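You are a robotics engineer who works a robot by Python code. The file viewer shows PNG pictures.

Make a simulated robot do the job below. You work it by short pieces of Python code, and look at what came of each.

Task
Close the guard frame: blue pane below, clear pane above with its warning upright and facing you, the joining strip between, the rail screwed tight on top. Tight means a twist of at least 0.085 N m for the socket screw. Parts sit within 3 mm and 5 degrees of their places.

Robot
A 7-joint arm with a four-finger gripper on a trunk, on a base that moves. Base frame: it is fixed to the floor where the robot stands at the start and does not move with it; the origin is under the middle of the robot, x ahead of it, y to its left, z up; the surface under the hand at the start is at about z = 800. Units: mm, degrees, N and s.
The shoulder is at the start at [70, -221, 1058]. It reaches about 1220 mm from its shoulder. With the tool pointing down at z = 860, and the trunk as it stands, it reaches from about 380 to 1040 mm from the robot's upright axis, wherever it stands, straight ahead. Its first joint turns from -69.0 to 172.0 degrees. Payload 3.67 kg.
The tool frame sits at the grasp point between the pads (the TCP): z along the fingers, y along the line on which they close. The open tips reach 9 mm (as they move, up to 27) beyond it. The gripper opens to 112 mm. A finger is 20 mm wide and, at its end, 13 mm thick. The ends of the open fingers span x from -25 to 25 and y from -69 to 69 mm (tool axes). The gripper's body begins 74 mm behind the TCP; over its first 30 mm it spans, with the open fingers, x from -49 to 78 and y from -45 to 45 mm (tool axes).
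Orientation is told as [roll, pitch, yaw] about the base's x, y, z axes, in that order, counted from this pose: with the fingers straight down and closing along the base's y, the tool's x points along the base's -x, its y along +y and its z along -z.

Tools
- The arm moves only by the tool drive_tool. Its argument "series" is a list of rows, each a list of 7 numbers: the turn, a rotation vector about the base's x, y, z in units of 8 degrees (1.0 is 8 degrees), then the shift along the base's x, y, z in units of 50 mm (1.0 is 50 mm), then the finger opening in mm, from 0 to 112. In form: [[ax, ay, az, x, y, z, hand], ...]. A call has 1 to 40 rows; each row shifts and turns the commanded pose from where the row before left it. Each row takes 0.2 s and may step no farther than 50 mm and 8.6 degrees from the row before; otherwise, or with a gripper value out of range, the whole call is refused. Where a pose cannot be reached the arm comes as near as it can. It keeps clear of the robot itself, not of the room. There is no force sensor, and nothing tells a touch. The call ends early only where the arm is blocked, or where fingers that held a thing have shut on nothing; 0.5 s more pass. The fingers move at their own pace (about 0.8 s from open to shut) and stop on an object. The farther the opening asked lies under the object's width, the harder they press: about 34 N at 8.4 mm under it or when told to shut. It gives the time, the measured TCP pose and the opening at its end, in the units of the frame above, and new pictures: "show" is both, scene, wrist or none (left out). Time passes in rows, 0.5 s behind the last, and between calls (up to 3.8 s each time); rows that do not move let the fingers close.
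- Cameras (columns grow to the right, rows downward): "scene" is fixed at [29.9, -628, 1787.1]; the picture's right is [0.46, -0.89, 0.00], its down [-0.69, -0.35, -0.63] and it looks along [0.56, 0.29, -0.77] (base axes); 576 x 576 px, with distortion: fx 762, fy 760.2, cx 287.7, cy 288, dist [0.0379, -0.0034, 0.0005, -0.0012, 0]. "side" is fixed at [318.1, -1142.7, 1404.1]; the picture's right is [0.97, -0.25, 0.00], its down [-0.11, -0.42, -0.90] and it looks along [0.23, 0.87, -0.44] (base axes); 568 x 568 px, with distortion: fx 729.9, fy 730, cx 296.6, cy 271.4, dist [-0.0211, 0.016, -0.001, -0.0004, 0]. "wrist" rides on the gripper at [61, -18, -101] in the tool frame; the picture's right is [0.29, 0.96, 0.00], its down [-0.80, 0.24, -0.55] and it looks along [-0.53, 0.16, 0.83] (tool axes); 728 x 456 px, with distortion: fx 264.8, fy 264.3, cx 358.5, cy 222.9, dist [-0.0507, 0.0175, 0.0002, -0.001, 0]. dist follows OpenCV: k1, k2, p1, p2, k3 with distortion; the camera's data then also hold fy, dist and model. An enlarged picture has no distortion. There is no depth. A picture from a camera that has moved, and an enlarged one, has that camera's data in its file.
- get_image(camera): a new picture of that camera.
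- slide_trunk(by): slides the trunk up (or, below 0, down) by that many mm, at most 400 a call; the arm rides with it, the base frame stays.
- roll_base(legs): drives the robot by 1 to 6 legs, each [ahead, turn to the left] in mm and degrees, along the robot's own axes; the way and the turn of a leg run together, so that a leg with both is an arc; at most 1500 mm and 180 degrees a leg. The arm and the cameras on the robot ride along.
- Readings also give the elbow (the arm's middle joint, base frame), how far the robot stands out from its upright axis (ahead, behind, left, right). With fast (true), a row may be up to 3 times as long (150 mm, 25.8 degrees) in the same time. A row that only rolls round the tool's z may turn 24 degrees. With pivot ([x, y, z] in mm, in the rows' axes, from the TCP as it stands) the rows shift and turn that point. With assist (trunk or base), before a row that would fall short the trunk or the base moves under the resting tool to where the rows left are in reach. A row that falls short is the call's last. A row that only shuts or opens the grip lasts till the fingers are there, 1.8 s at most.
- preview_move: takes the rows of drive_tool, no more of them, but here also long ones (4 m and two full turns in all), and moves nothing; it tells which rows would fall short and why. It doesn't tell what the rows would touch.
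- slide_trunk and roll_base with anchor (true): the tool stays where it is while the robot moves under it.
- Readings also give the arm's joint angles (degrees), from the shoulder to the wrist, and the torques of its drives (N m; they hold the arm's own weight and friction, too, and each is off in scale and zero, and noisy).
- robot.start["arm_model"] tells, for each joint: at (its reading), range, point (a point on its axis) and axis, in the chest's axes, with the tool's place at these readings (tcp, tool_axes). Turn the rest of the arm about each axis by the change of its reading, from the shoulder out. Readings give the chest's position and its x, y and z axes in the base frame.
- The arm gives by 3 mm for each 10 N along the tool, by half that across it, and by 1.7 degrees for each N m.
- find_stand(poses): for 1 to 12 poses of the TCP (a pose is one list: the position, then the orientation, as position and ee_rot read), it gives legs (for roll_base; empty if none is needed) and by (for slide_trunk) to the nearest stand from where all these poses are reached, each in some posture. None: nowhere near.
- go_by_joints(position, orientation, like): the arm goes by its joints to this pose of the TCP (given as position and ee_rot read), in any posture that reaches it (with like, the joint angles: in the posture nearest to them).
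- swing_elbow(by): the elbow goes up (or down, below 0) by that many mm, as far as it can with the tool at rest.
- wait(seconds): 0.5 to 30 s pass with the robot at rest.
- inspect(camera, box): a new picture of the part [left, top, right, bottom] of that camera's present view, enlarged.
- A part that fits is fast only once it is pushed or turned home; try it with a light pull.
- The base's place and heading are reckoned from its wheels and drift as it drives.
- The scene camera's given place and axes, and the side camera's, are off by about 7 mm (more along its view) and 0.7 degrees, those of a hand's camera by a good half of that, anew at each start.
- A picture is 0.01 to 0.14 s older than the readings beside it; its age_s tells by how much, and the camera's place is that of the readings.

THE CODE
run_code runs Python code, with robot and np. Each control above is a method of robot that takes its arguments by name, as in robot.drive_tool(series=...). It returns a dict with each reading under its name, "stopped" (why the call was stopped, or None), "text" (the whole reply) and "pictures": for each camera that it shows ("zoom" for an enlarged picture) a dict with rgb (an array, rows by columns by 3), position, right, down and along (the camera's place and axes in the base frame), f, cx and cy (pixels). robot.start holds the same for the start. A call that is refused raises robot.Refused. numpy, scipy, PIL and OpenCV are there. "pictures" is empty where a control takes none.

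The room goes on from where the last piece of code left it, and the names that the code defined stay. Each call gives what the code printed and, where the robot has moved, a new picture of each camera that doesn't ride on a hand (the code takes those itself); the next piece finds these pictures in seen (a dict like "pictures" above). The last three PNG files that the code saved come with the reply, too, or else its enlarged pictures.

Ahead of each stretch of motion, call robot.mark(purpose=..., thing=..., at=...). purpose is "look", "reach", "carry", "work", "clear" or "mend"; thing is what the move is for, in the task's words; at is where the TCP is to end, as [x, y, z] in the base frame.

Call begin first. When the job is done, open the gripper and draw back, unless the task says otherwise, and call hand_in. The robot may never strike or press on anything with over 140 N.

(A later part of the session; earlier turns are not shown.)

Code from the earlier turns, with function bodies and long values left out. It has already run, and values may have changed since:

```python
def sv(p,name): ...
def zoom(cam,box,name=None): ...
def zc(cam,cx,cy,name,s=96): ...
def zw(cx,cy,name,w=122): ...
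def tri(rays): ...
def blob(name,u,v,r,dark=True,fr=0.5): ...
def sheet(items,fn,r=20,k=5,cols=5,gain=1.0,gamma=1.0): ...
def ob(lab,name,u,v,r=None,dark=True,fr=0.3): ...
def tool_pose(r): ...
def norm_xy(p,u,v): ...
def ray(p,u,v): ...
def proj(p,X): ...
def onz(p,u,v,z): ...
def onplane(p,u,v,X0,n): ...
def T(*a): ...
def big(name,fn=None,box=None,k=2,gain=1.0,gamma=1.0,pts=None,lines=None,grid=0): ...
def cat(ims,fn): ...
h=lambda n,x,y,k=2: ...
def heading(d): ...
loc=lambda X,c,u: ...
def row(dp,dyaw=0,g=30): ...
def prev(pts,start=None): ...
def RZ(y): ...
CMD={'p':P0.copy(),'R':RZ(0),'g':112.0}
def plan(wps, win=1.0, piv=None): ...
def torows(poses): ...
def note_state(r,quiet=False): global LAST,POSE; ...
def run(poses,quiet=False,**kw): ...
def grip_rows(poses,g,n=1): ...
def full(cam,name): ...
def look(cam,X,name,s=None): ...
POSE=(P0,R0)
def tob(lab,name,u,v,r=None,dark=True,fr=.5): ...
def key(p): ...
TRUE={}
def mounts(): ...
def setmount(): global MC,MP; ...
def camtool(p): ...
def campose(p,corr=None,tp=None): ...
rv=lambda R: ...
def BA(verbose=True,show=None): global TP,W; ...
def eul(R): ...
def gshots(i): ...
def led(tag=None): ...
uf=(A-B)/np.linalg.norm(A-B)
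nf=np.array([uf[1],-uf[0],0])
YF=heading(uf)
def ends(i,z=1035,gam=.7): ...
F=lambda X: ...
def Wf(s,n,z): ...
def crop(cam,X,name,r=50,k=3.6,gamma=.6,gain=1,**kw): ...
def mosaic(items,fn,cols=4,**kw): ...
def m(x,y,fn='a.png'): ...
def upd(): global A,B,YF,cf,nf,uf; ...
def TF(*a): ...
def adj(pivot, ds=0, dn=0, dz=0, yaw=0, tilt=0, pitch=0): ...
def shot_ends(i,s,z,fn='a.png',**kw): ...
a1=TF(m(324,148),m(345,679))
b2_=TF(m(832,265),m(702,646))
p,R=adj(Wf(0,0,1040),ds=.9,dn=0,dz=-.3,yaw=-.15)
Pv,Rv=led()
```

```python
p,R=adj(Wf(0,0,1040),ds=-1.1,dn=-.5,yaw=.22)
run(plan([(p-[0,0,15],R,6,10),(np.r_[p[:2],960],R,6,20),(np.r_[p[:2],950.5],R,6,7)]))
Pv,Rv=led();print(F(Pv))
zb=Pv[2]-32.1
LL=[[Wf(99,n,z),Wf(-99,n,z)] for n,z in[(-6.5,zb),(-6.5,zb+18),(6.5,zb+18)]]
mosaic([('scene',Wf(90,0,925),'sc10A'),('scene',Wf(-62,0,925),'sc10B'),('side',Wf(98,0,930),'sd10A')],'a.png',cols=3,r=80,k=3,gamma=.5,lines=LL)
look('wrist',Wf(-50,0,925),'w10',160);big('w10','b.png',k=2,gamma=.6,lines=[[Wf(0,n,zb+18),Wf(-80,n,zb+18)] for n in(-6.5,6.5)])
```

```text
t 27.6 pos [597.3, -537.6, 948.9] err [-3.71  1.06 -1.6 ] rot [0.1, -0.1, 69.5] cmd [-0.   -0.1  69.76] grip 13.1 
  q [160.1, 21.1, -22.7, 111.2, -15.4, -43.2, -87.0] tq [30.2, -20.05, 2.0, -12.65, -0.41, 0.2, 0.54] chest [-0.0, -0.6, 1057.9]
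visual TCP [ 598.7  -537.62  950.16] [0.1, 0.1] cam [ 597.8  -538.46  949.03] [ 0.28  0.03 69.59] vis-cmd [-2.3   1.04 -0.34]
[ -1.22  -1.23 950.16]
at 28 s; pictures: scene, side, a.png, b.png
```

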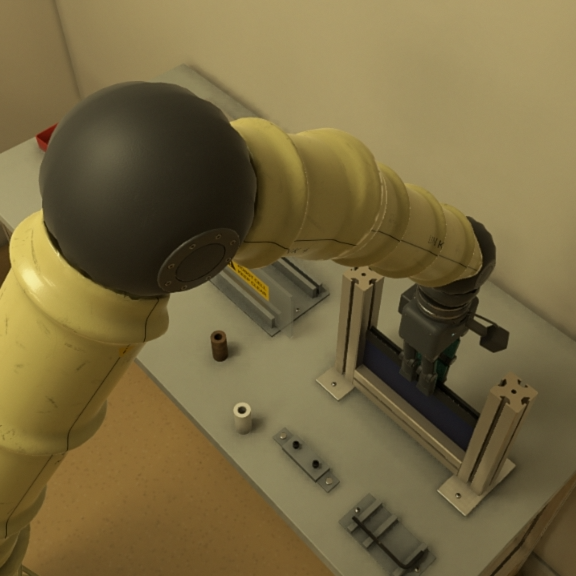

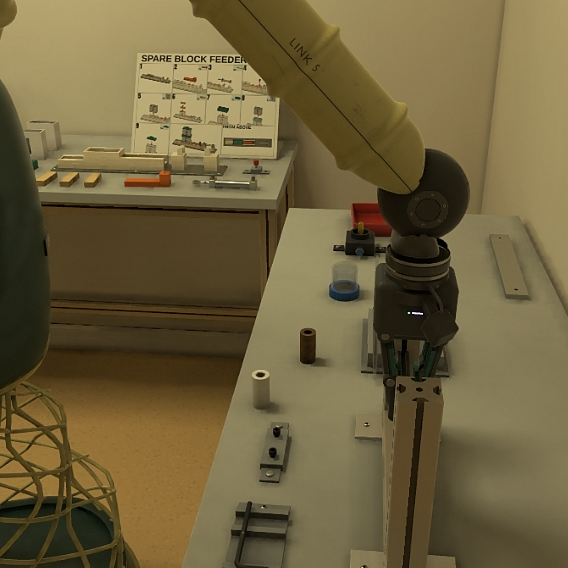

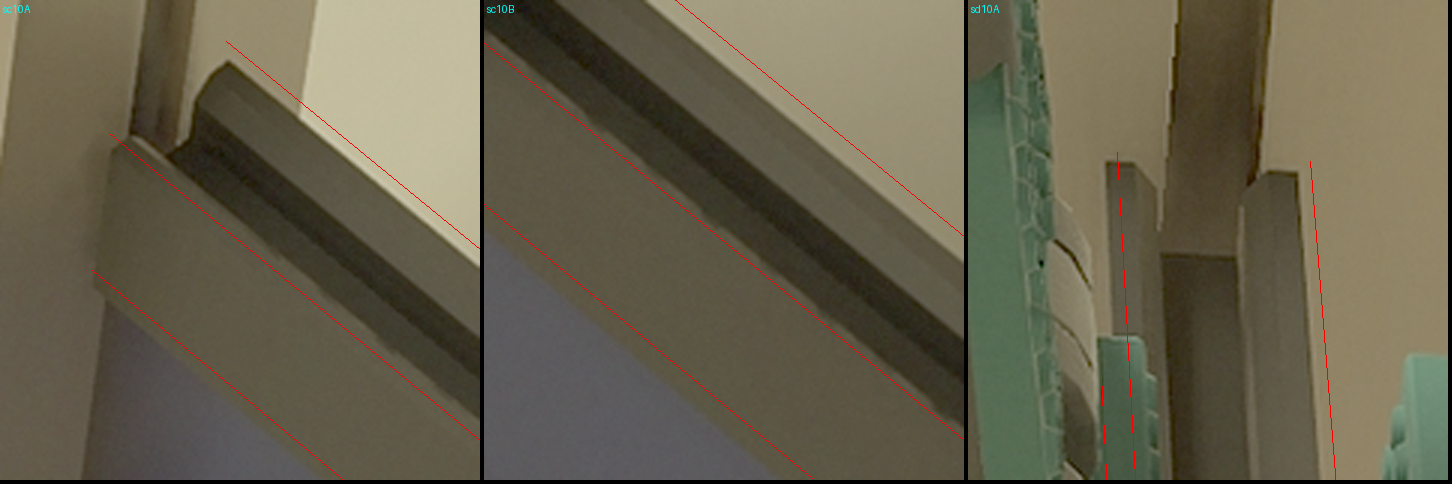

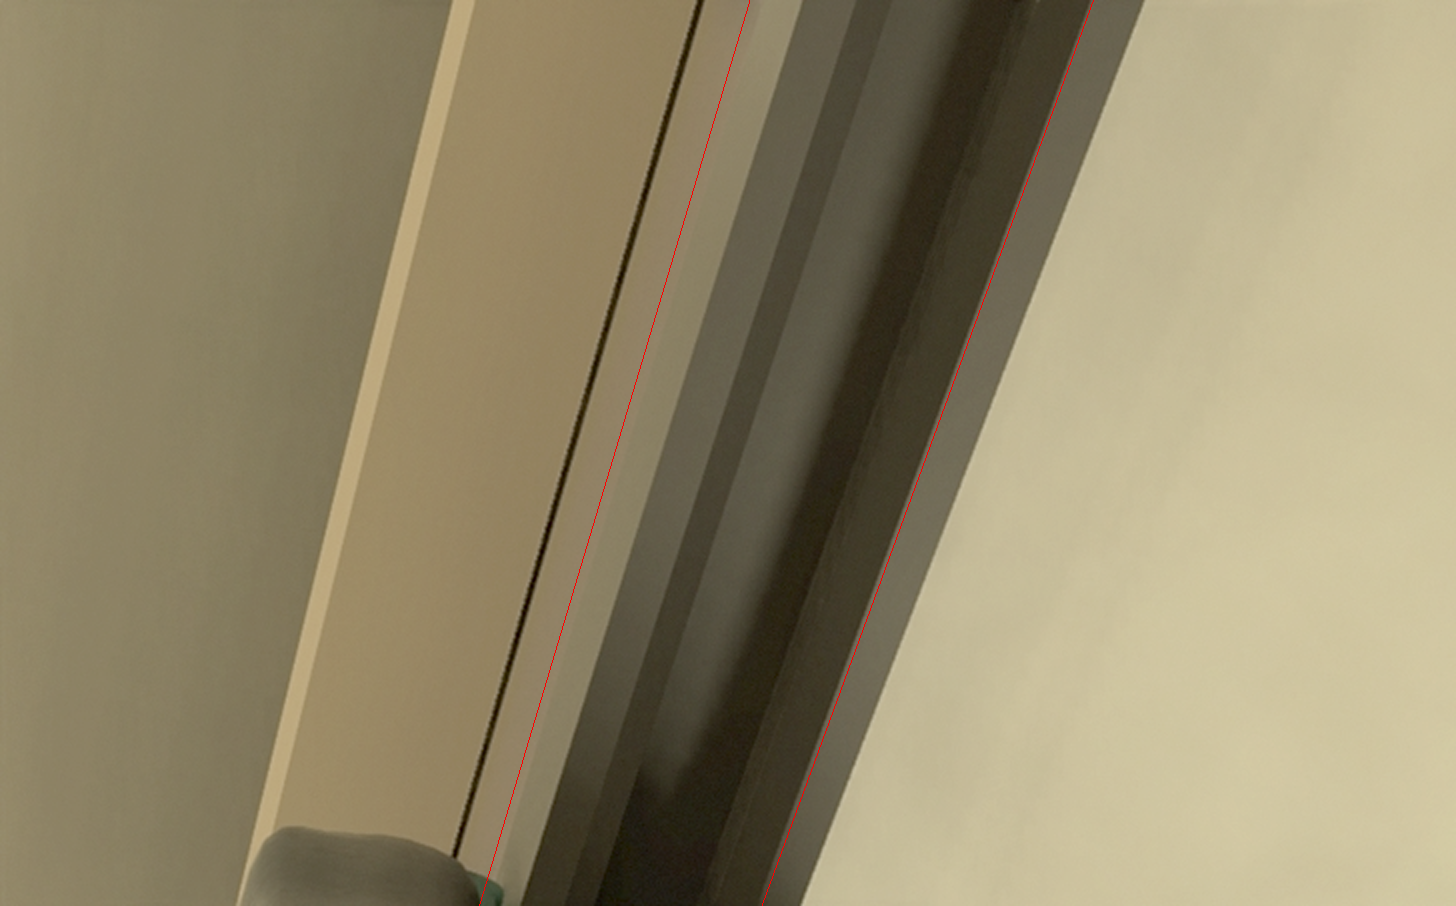

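```python
p,R=adj(Wf(0,0,925),ds=.9,dn=1.2,dz=-.5,yaw=.15)
run(plan([(p,R,6,1.6),(np.r_[p[:2],938],R,6,3)]))
Pv,Rv=led();print(F(Pv))
zb=909.4
LL=[[Wf(99,n,z),Wf(-99,n,z)] for n,z in[(-6.5,zb),(-6.5,zb+18),(6.5,zb+18)]]
mosaic([('scene',Wf(90,0,918),'sc10A'),('scene',Wf(-62,0,918),'sc10B'),('side',Wf(98,0,925),'sd10A')],'a.png',cols=3,r=80,k=3,gamma=.5,lines=LL)
```

```text
t 29.2 pos [599.6, -537.7, 941.3] err [-2.85  0.53  3.3 ] rot [0.1, -0.1, 69.9] cmd [-0.   -0.1  69.91] grip 13.1 
  q [159.4, 21.5, -22.3, 111.2, -15.7, -42.3, -87.1] tq [24.21, -16.64, 2.78, -8.62, -0.06, 0.31, 0.62] chest [-0.4, 0.6, 1058.2]
visual TCP [ 600.73 -536.75  942.18] [0.07, 0.07] cam [ 600.16 -536.54  942.41] [ 0.05 -0.11 69.95] vis-cmd [-1.72  1.49  4.18]
[  0.3    0.37 942.18]
at 29 s; pictures: scene, side, a.png
```

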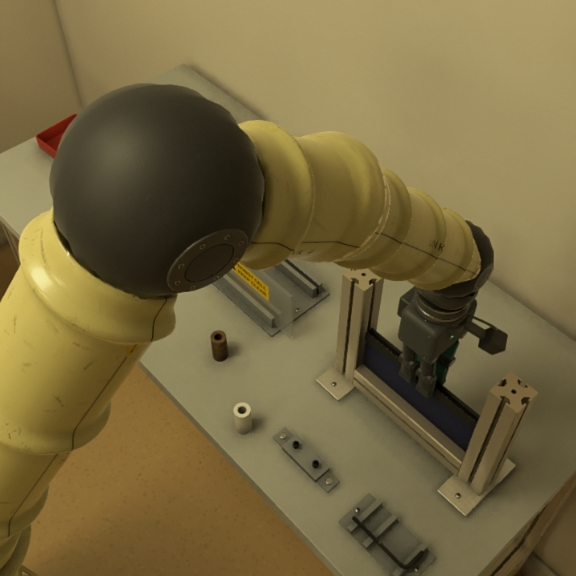

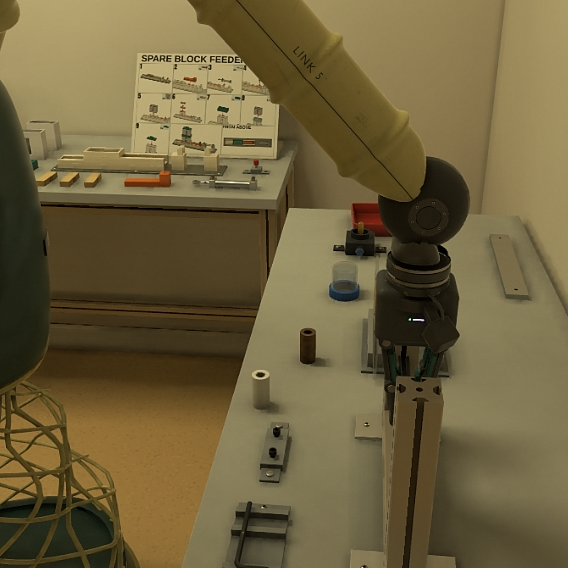

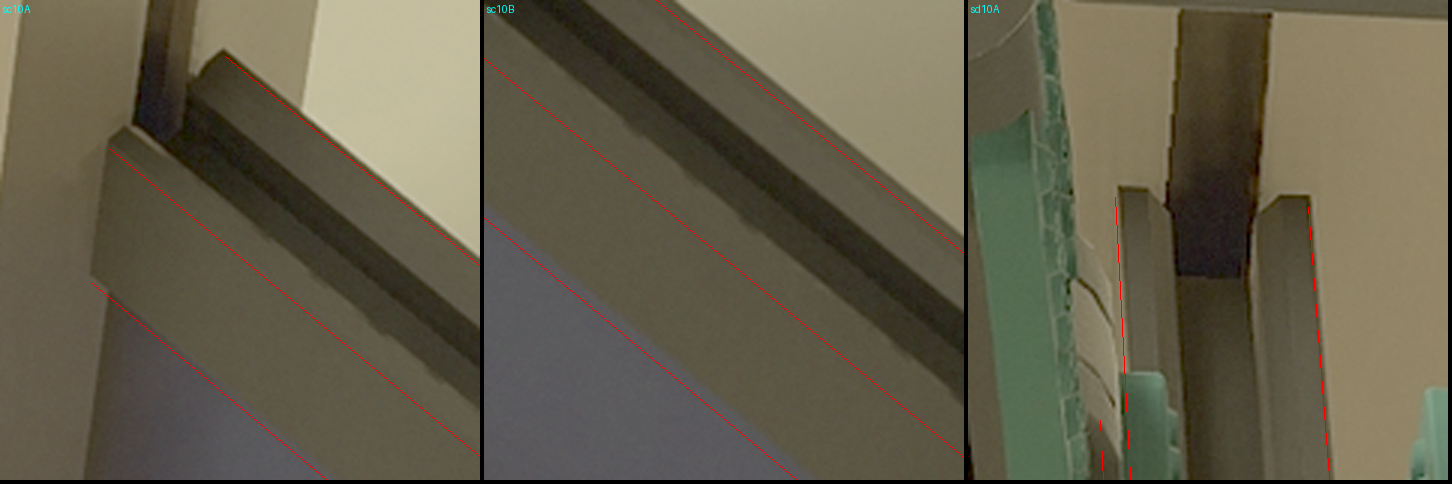

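```python
c1=T(h('sc_b1',23,480),h('sd_c',566,47))[0]; c2=T(h('sc_b2',290,535),h('sd_c',568,561))[0]; cc=(c1+c2)/2; print(cc,heading(c1-c2),F(cc))
robot.mark(purpose='clear',thing='joining strip',at=Wf(0,0,985).tolist())
p=CMD['p']
run([(p+[0,0,3.5],CMD['R'],20),(p+[0,0,4],CMD['R'],30)],quiet=True)
robot.mark(purpose='reach',thing='clear pane',at=[cc[0],cc[1],905])
off=np.array([.6,-2,1])
run(plan([(Wf(0,1,975),YF,30,30),(Wf(35,0,1082),None,30,48),(Wf(250,-25,1078),None,30,48),(np.r_[cc[:2],985]+off,69.67,30,48),(np.r_[cc[:2],905]+off,69.67,22,26)]))
Pv,Rv=led();print(loc(Pv,cc,uf))
look('scene',cc,'sc7',150);look('side',cc+[0,0,10],'sd7',130);cat([big('sc7',k=1.3,gamma=.7),big('sd7',k=1.3,gamma=.7)],'b.png')
mosaic([('scene',Wf(90,0,918),'sc10A'),('scene',Wf(-62,0,918),'sc10B'),('side',Wf(98,0,925),'sd10A')],'a.png',cols=3,r=80,k=3,gamma=.5,lines=LL)
```

```text
[ 686.16 -217.35  910.75] 69.68546977116382 [329.52 -30.11 910.75]
t 33.5 pos [684.7, -219.3, 903.8] err [-2.06  0.05 -2.2 ] rot [-0.2, -0.1, 69.9] cmd [ 0.    0.   69.67] grip 20.7 
  q [149.5, 0.0, 0.3, 112.4, -0.3, -36.8, -69.5] tq [38.49, 0.97, -0.99, -11.01, -0.19, 0.21, 0.45] chest [0.1, -0.4, 1058.5]
visual TCP [ 685.03 -219.27  904.92] [0.01, 0.01] cam [ 684.39 -219.26  903.95] [-0.17  0.07 69.98] vis-cmd [-1.73  0.08 -1.08]
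[ -2.19  -0.39 904.92]
at 34 s; pictures: scene, side, b.png, a.png
```

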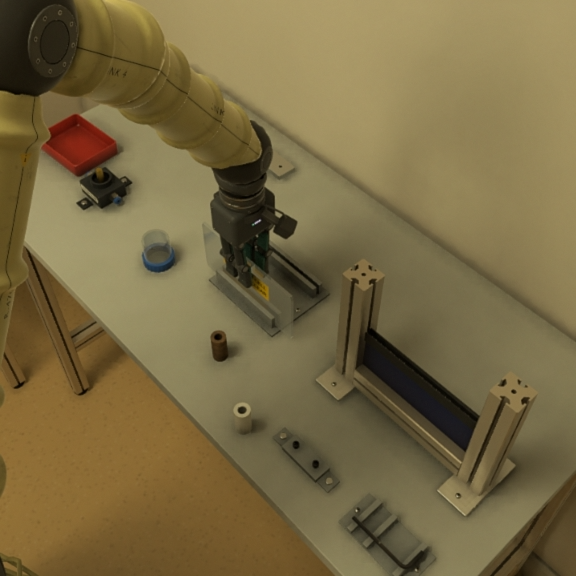

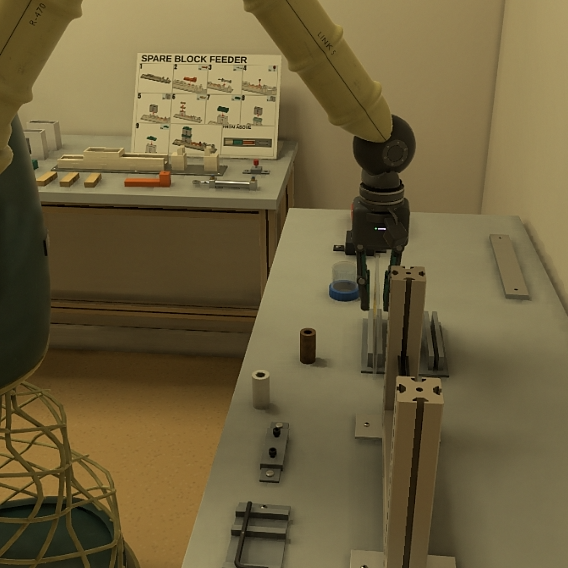

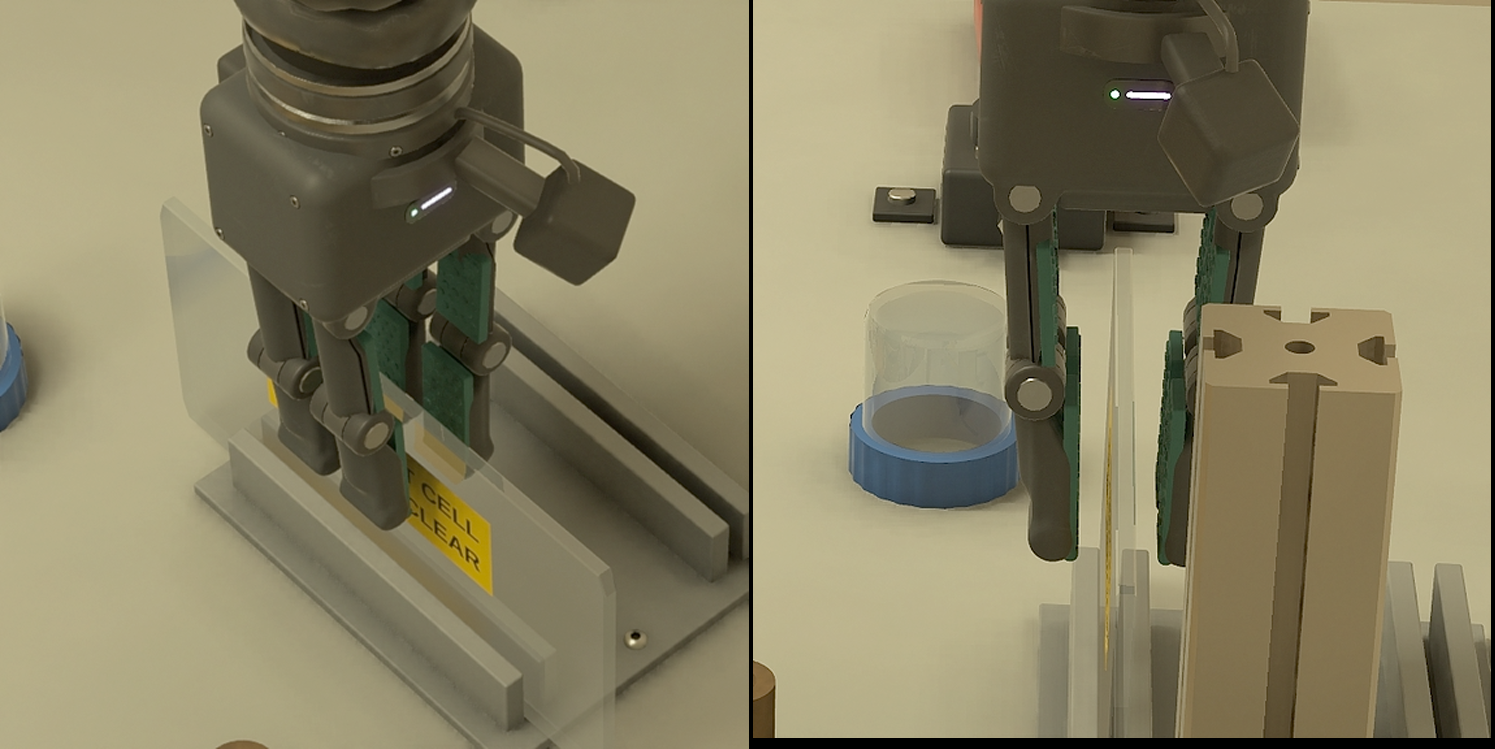

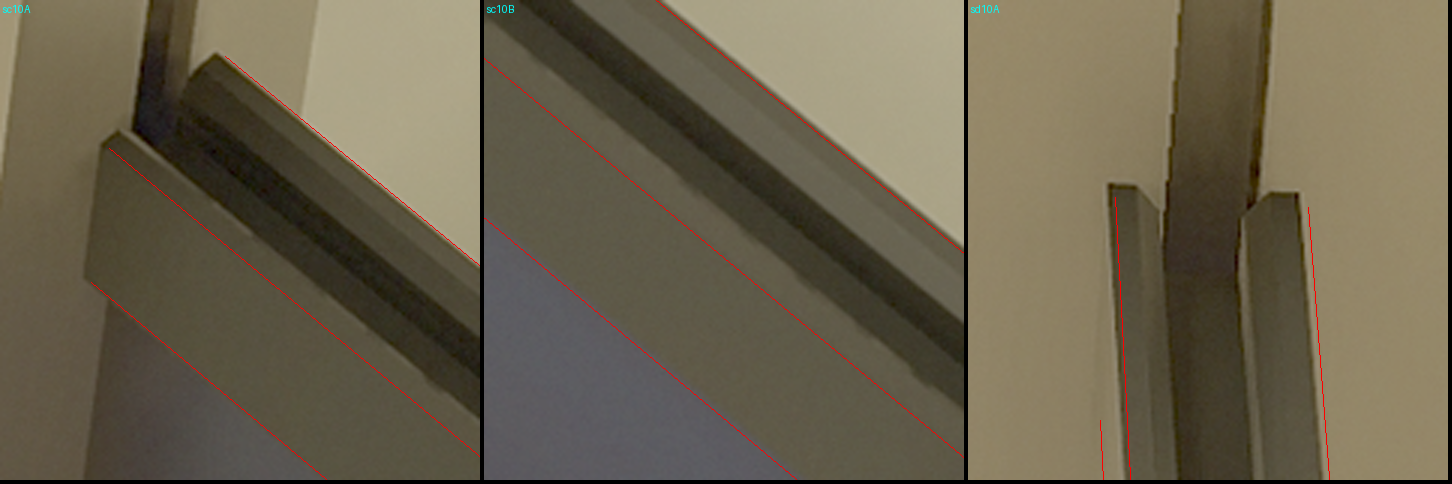

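```python
p=CMD['p']+1.5*uf+.3*nf
run(grip_rows([(p,RZ(69.5),14)],0))
Pv,Rv=led();gc=loc(Pv,cc,uf);print(gc);hc=Pv[2]-(cc[2]-105)
robot.mark(purpose='carry',thing='clear pane',at=Wf(0,0,921+hc).tolist())
s0=gc[0]-.6
run(plan([(p+[0,0,45],None,0,25),(Wf(300,-28,1030+hc+26),YF,0,48),(Wf(s0,1,1030+hc+24),YF,0,48),(Wf(s0,1,1030+hc+4),YF,0,16)]))
Pv,Rv=led();print(F(Pv))
def pane_shots(i,zb,H,**kw):
    mosaic([('scene',Wf(104,0,zb+H-2),f'sc{i}_tA'),('scene',Wf(-104,0,zb+H-2),f'sc{i}_tB'),('scene',Wf(104,0,zb),f'sc{i}_bA'),('scene',Wf(-104,0,zb),f'sc{i}_bB'),
('side',Wf(104,0,zb+H-2),f'sd{i}_tA'),('side',Wf(-104,0,zb+H-2),f'sd{i}_tB'),('side',Wf(104,0,zb),f'sd{i}_bA'),('side',Wf(-104,0,zb),f'sd{i}_bB')],'a.png',**kw)
pane_shots(11,1034,105,gamma=1.3,gain=1.6)
```

```text
t 34.4 pos [685.2, -218.5, 905.7] err [-2.36 -0.46 -0.3 ] rot [-0.2, 0.0, 69.5] cmd [ 0.   0.  69.5] grip 5.1 
  q [149.4, -0.2, 0.3, 112.3, 0.0, -37.0, -69.1] tq [37.94, 3.48, -0.42, -10.42, -0.2, 0.36, 0.43] chest [0.0, -0.4, 1058.5]
visual TCP [ 685.75 -218.05  905.74] [0.04, 0.04] cam [ 685.68 -218.    905.34] [-0.09  0.1  69.57] vis-cmd [-1.8  -0.   -0.26]
[ -0.8   -0.13 905.74]
t 38.5 pos [599.6, -536.0, 1133.7] err [-1.13  2.56 -0.29] rot [0.2, 0.0, 69.9] cmd [ 0.    0.   69.74] grip 5.1 
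  q [168.6, 11.9, -26.1, 102.5, -6.2, -62.3, -95.0] tq [27.03, -17.32, 0.43, -16.64, -0.25, 0.24, 0.47] chest [0.2, -0.6, 1058.0]
visual TCP [ 599.47 -536.05 1133.09] [0.06, 0.06] cam [ 600.4  -536.54 1133.2 ] [ 0.3  -0.03 69.86] vis-cmd [-1.26  2.51 -0.9 ]
[   0.53   -1.05 1133.09]
at 39 s; pictures: scene, side, a.png
```

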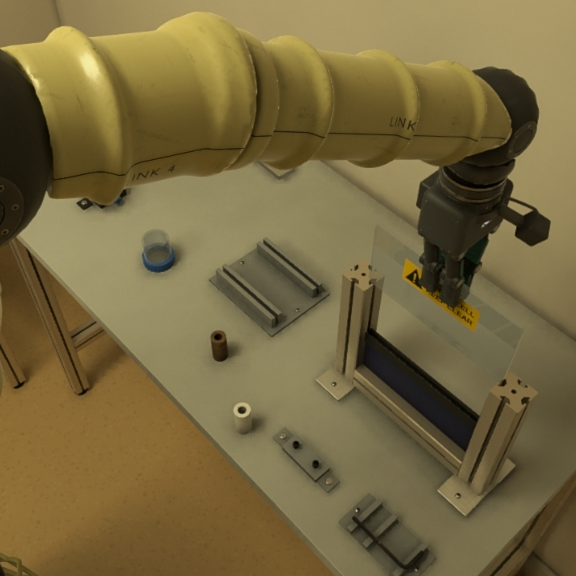

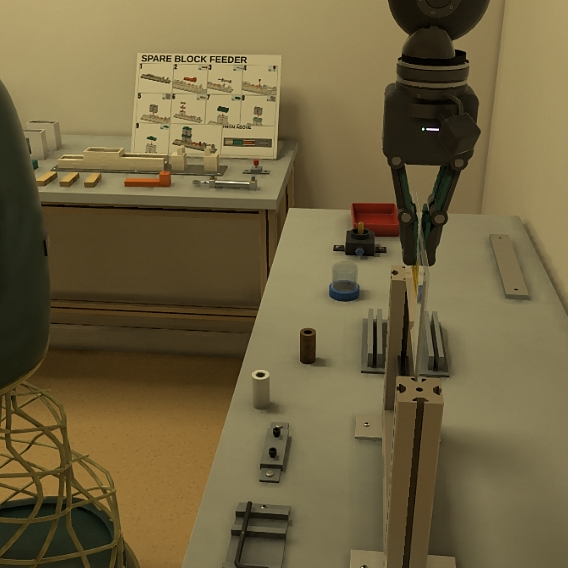

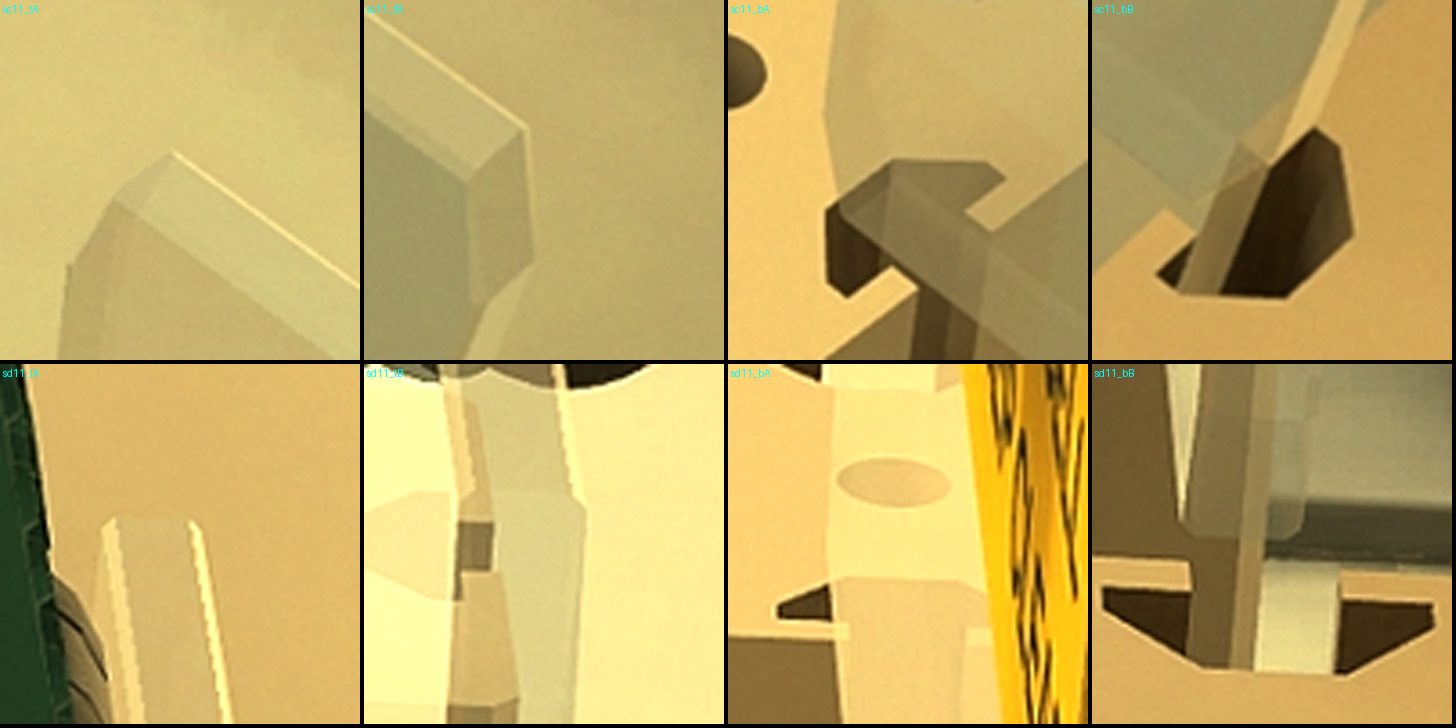

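```python
tA=TF(m(148,168),m(153,518));tB=TF(m(499,148),m(522,493));bB=TF(m(1199,237),m(1181,523));bA=TF(m(842,215),m(826,560))
print([F(onz(*m(*q),bB[2])) for q in [(1181,523),(1303,528),(831,600),(839,715)]])
```

```text
[ 105.35   -1.39 1137.97] [0.0, 0.0]
[-101.36   -0.79 1137.97] [0.01, 0.01]
[-102.79   -4.45 1033.36] [0.8, 0.8]
[ 105.68   -4.12 1032.29] [0.26, 0.26]
[array([-101.84,   -3.77, 1033.36]), array([-101.73,    1.36, 1033.36]), array([  98.15,   -4.4 , 1033.36]), array([  84.24,   -4.49, 1033.36])]
at 39 s; pictures: none, as the robot has not moved
```

```python
Pv0=Pv.copy()
p,R=adj(Wf(0,0,1033),ds=-2.1,dn=1.4,dz=-1.8,yaw=-.1)
run(plan([(p,R,0,2.5)]))
Pv,Rv=led();print(F(Pv)-F(Pv0))
zb=1033+Pv[2]-Pv0[2]
pane_shots(11,zb,105,gamma=1.3,gain=1.5,pts=[Wf(s,n,zb+.6) for s in(103.3,-103.3) for n in(-2.5,2.5)]+[Wf(s,0,zb+105) for s in(103.3,-103.3)])
```

```text
t 40.3 pos [598.6, -538.3, 1131.8] err [-2.71  2.72 -0.39] rot [0.2, 0.0, 69.9] cmd [ 0.    0.   69.64] grip 5.1 
  q [168.5, 12.2, -26.2, 102.3, -6.4, -62.3, -95.1] tq [26.44, -17.41, 1.51, -16.94, -0.22, 0.18, 0.55] chest [-0.1, -0.6, 1058.0]
visual TCP [ 599.7  -539.21 1131.84] [0.03, 0.03] cam [ 599.56 -539.25 1131.84] [ 0.16 -0.01 69.92] vis-cmd [-1.62  1.81 -0.35]
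[-2.88  1.3  -1.25]
at 40 s; pictures: scene, side, a.png
```

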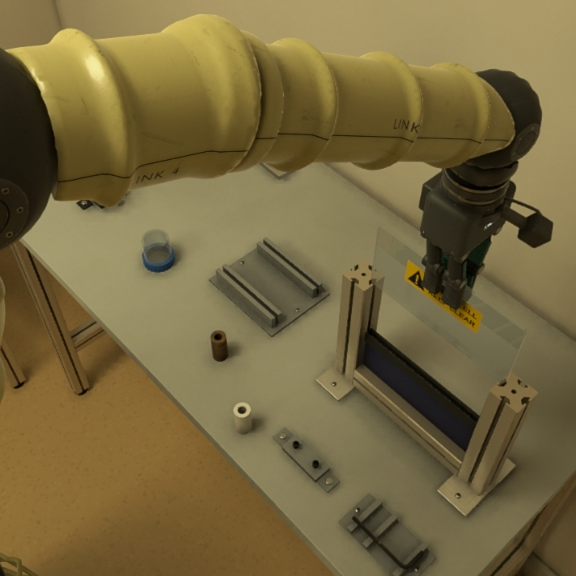

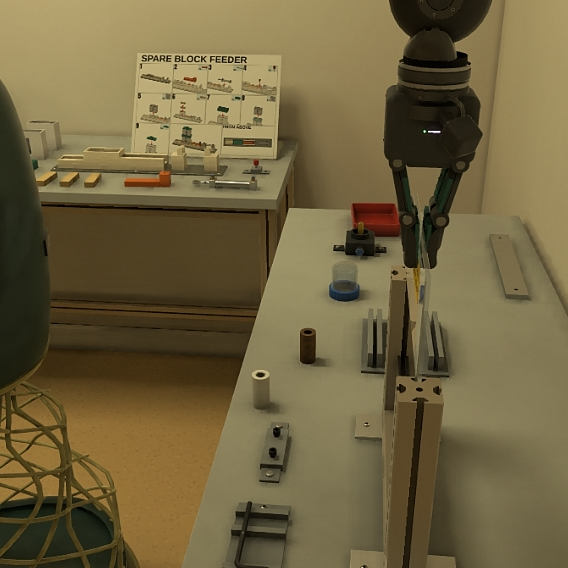

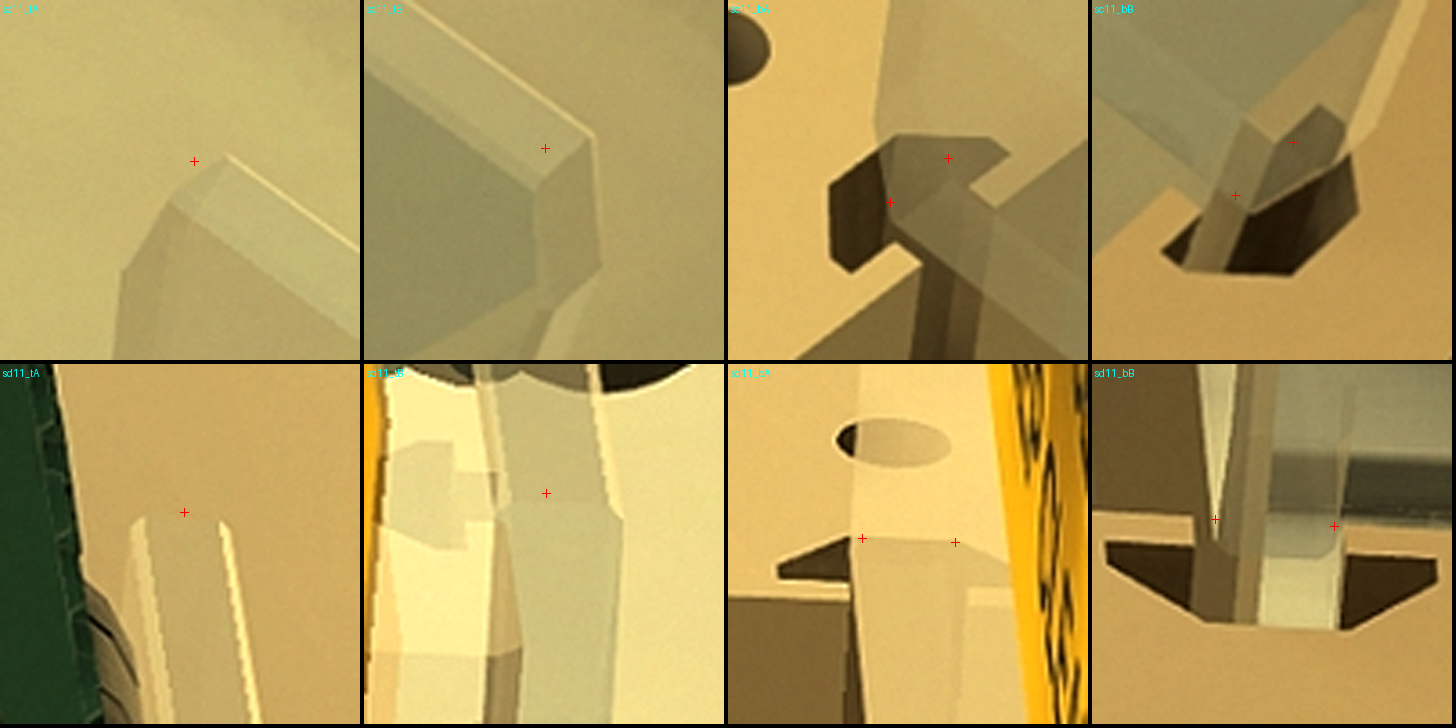

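```python
p,R=adj(Wf(0,0,1033),ds=.3,dn=.2,dz=-1)
run(plan([(p,R,0,2),(p-[0,0,7],R,0,3)]))
Pv,Rv=led();print(F(Pv))
if Pv[2]-CMD['p'][2]<.6 and abs(LAST['ee_rot'][0])<.6:
    run(plan([(p-[0,0,30],R,0,10),(np.r_[p[:2],936+hc],R,0,20),(np.r_[p[:2],926+hc],R,0,4)]))
    Pv,Rv=led();print(F(Pv))
zb=1033+Pv[2]-Pv0[2];print(zb)
pane_shots(12,zb,105,gamma=.9,gain=1.5,pts=[Wf(s,n,zb+.6) for s in(103.3,-103.3) for n in(-2.5,2.5)]+[Wf(s,0,zb+105) for s in(103.3,-103.3)])
```

```text
t 41.3 pos [600.0, -540.5, 1123.3] err [-1.61  0.31 -0.89] rot [0.3, 0.0, 69.8] cmd [ 0.    0.   69.64] grip 5.1 
  q [168.1, 12.5, -26.2, 102.7, -6.5, -61.5, -95.0] tq [27.0, -18.27, 1.49, -16.24, -0.16, 0.31, 0.39] chest [0.0, -0.8, 1058.0]
visual TCP [ 600.44 -539.73 1123.72] [0.05, 0.05] cam [ 601.44 -541.14 1123.73] [ 0.35  0.06 69.89] vis-cmd [-1.17  1.07 -0.47]
[  -2.59    1.13 1123.72]
t 43.8 pos [600.2, -537.6, 1026.1] err [-1.41  3.21  0.11] rot [0.2, 0.0, 69.8] cmd [ 0.    0.   69.64] grip 5.1 
  q [163.2, 14.8, -26.0, 108.1, -7.0, -50.7, -94.6] tq [30.21, -17.08, 0.95, -15.59, -0.41, 0.36, 0.5] chest [-0.5, -0.6, 1057.9]
visual TCP [ 600.23 -539.   1026.28] [0.05, 0.05] cam [ 601.9  -540.71 1026.43] [ 0.3   0.14 69.78] vis-cmd [-1.38  1.81  0.29]
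[  -1.98    0.68 1026.28]
926.187039220672
at 44 s; pictures: scene, side, a.png
```

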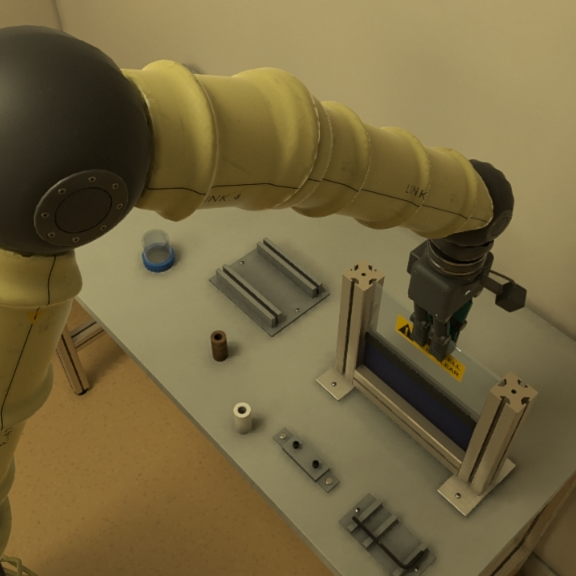

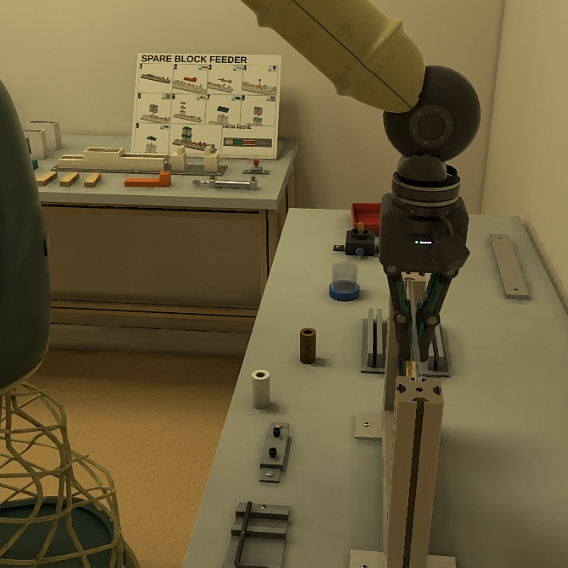

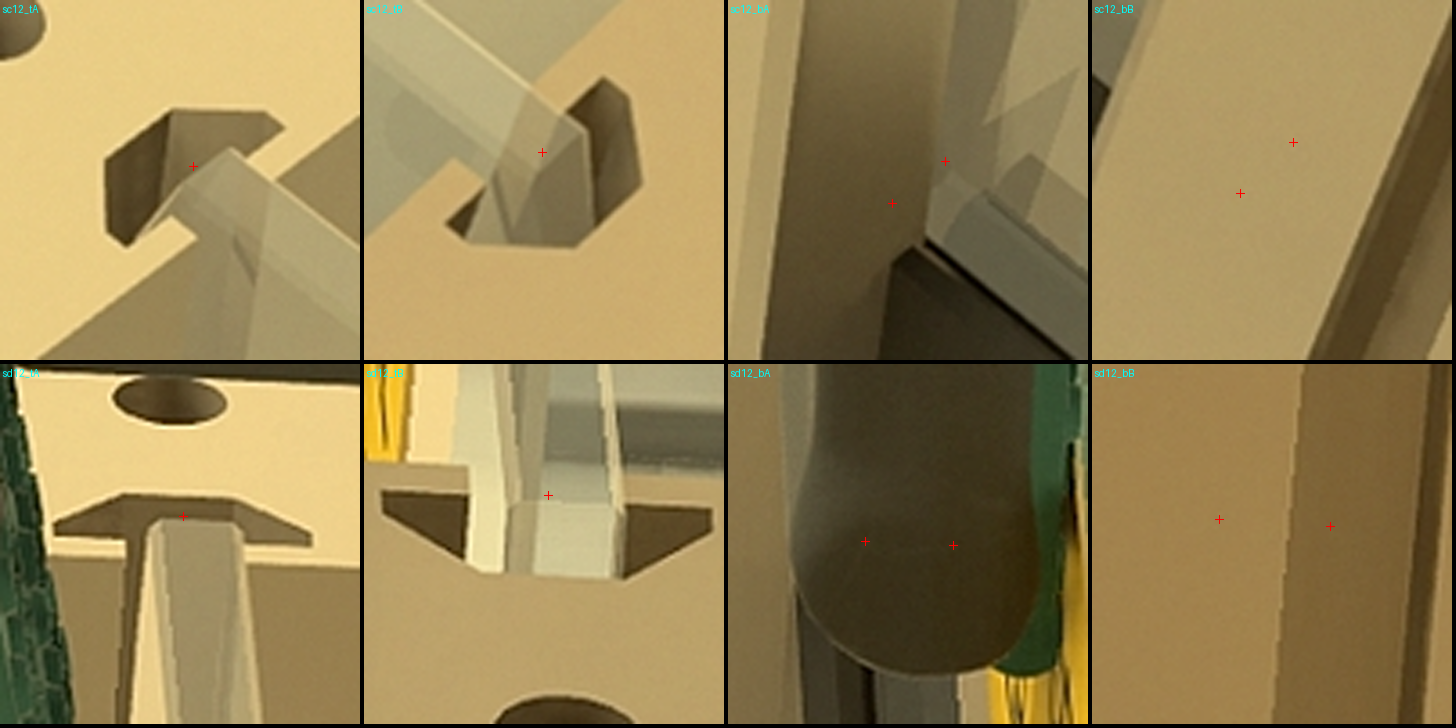

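```python
p,R=adj(Wf(0,0,1033),ds=.3,dn=-.5,dz=-8.5)
run(plan([(p,R,0,3)]))
Pv,Rv=led();print(F(Pv))
zb=1033+Pv[2]-Pv0[2];print(zb)
pane_shots(12,zb,105,gamma=.9,gain=1.5,pts=[Wf(s,0,zb+105) for s in(103.3,-103.3)])
cr=(W['R1']+W['R2'])/2;yr=heading(W['R1']-W['R2']);print(cr,yr)
print([T(*q) for q in [(('z4',442,430),('s2',358,233),('w1_R2',475,194.5)),(('z4',511,388),('s2',436,237),('w1_R2',263,146)),(('z4',442,444),('s2',357,249),('w1_R2',499,164.5))]])
def prevposes(poses):
    r=robot.preview_move(series=torows(poses));print(r['text'])
prevposes([(Wf(0,0,1090),RZ(YF),30),(np.r_[cr[:2]-[30,30],900],RZ(yr),60),(np.r_[cr[:2],826],RZ(yr),60)])
```

```text
t 44.9 pos [599.5, -539.3, 1022.4] err [-1.74  1.05  4.91] rot [0.0, 0.0, 69.9] cmd [ 0.    0.   69.64] grip 5.1 
  q [163.0, 15.0, -26.0, 108.5, -7.1, -49.8, -94.6] tq [24.95, -15.52, 1.2, -10.75, 0.02, 0.21, 0.57] chest [-0.9, -0.4, 1058.0]
visual TCP [ 599.72 -539.24 1021.58] [0.02, 0.02] cam [ 599.05 -540.18 1020.6 ] [ 0.05  0.09 69.95] vis-cmd [-1.53  1.11  4.09]
[  -2.38    0.28 1021.58]
921.4910346621973
[1039.47   -4.2   810.86] 67.80156152731112
[(array([ 967.49, -127.5 ,  810.78]), [0.76, 0.23, 0.93]), (array([1005.12, -141.32,  810.1 ]), [0.71, 0.35, 0.67]), (array([ 968.72, -126.71,  800.66]), [0.41, 0.23, 0.62])]
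every row is in reach
at 45 s; pictures: scene, side, a.png
```

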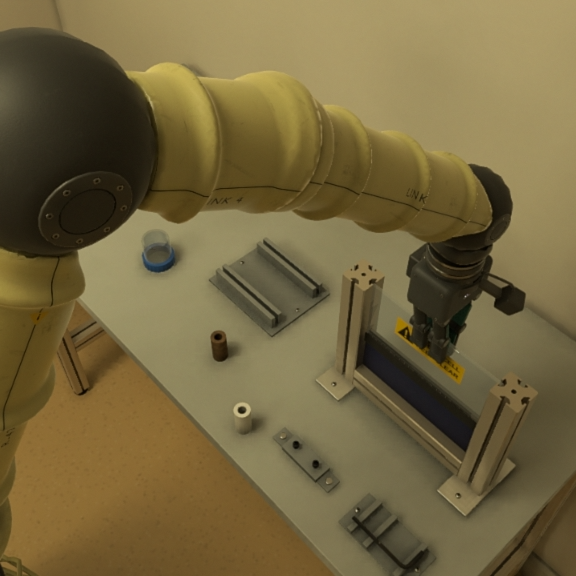

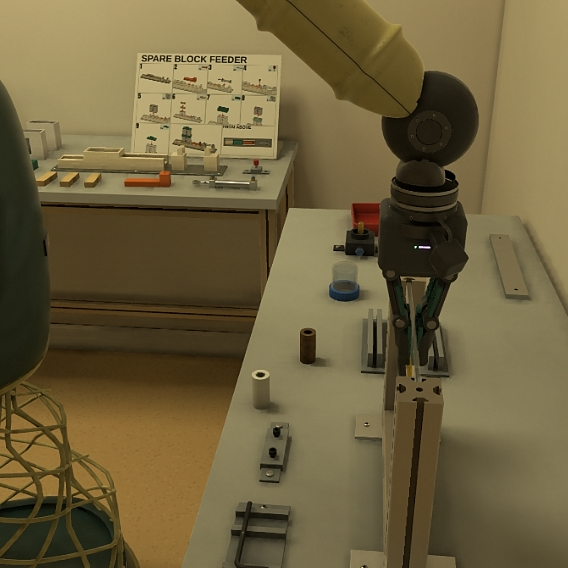

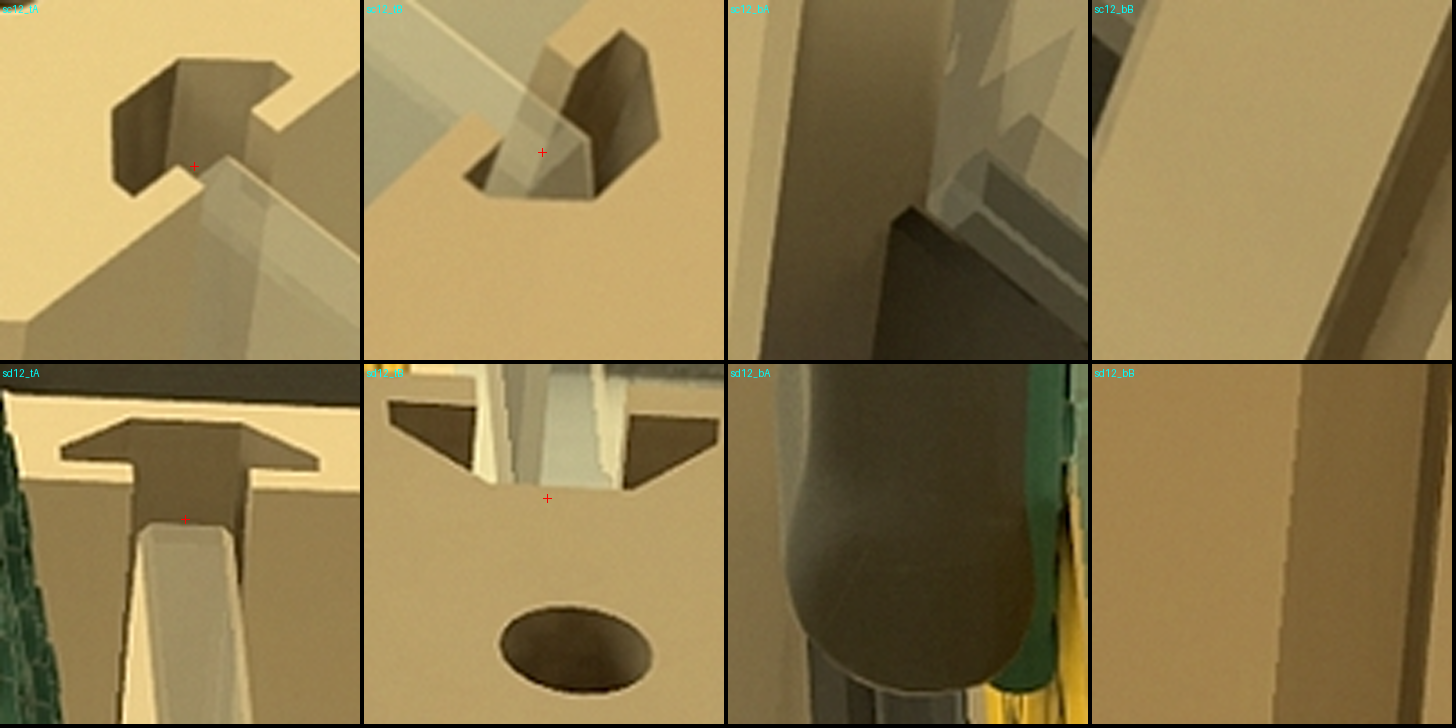

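```python
ur=(W['R1']-W['R2']);ur/=np.linalg.norm(ur);nr=np.array([ur[1],-ur[0],0]);gr=cr-8*ur
robot.mark(purpose='clear',thing='clear pane',at=Wf(0,0,1080).tolist())
p=CMD['p']
run([(p+[0,0,3.5],CMD['R'],14),(p+[0,0,4],CMD['R'],30)],quiet=True)
robot.mark(purpose='reach',thing='rail',at=[gr[0],gr[1],829])
run(plan([(Wf(-2,1,1082),YF,36,30),(Wf(130,65,1080),None,48,48),(np.r_[(gr-12*nr-20*ur)[:2],900],yr,58,48),(np.r_[gr[:2],860],yr,58,28),(np.r_[gr[:2],842],yr,58,12)]))
Pv,Rv=led('13');print(loc(Pv,cr,ur))
look('scene',cr,'sc13',130);look('side',cr+[0,0,10],'sd13');cat([big('sc13',k=1.3,gamma=.7),big('sd13',k=1.3,gamma=.7)],'b.png')
TRUE[tuple(POSE[0])]=(Pv,Rv)
big('wrist_now','a.png',k=2,lines=[[cr+s*ur+n*nr for s in np.linspace(-80,140,12)] for n in(-20,20)])
```

```text
t 50.3 pos [1034.3, -9.9, 842.9] err [-2.14  1.71  0.9 ] rot [0.0, -0.1, 67.8] cmd [ 0.   0.  67.8] grip 56.6 
  q [104.5, -13.7, -4.0, 28.9, 7.6, -75.4, -57.4] tq [59.9, 5.36, -2.14, -16.53, -0.11, 0.1, 0.72] chest [-0.6, -0.3, 1057.5]
visual TCP [1034.15  -10.01  842.25] [0.02, 0.02] cam [1034.73  -11.16  842.69] [ 0.07 -0.08 67.86] vis-cmd [-2.29  1.6   0.25]
[ -7.38  -2.73 842.25]
at 50 s; pictures: scene, side, b.png, a.png
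```

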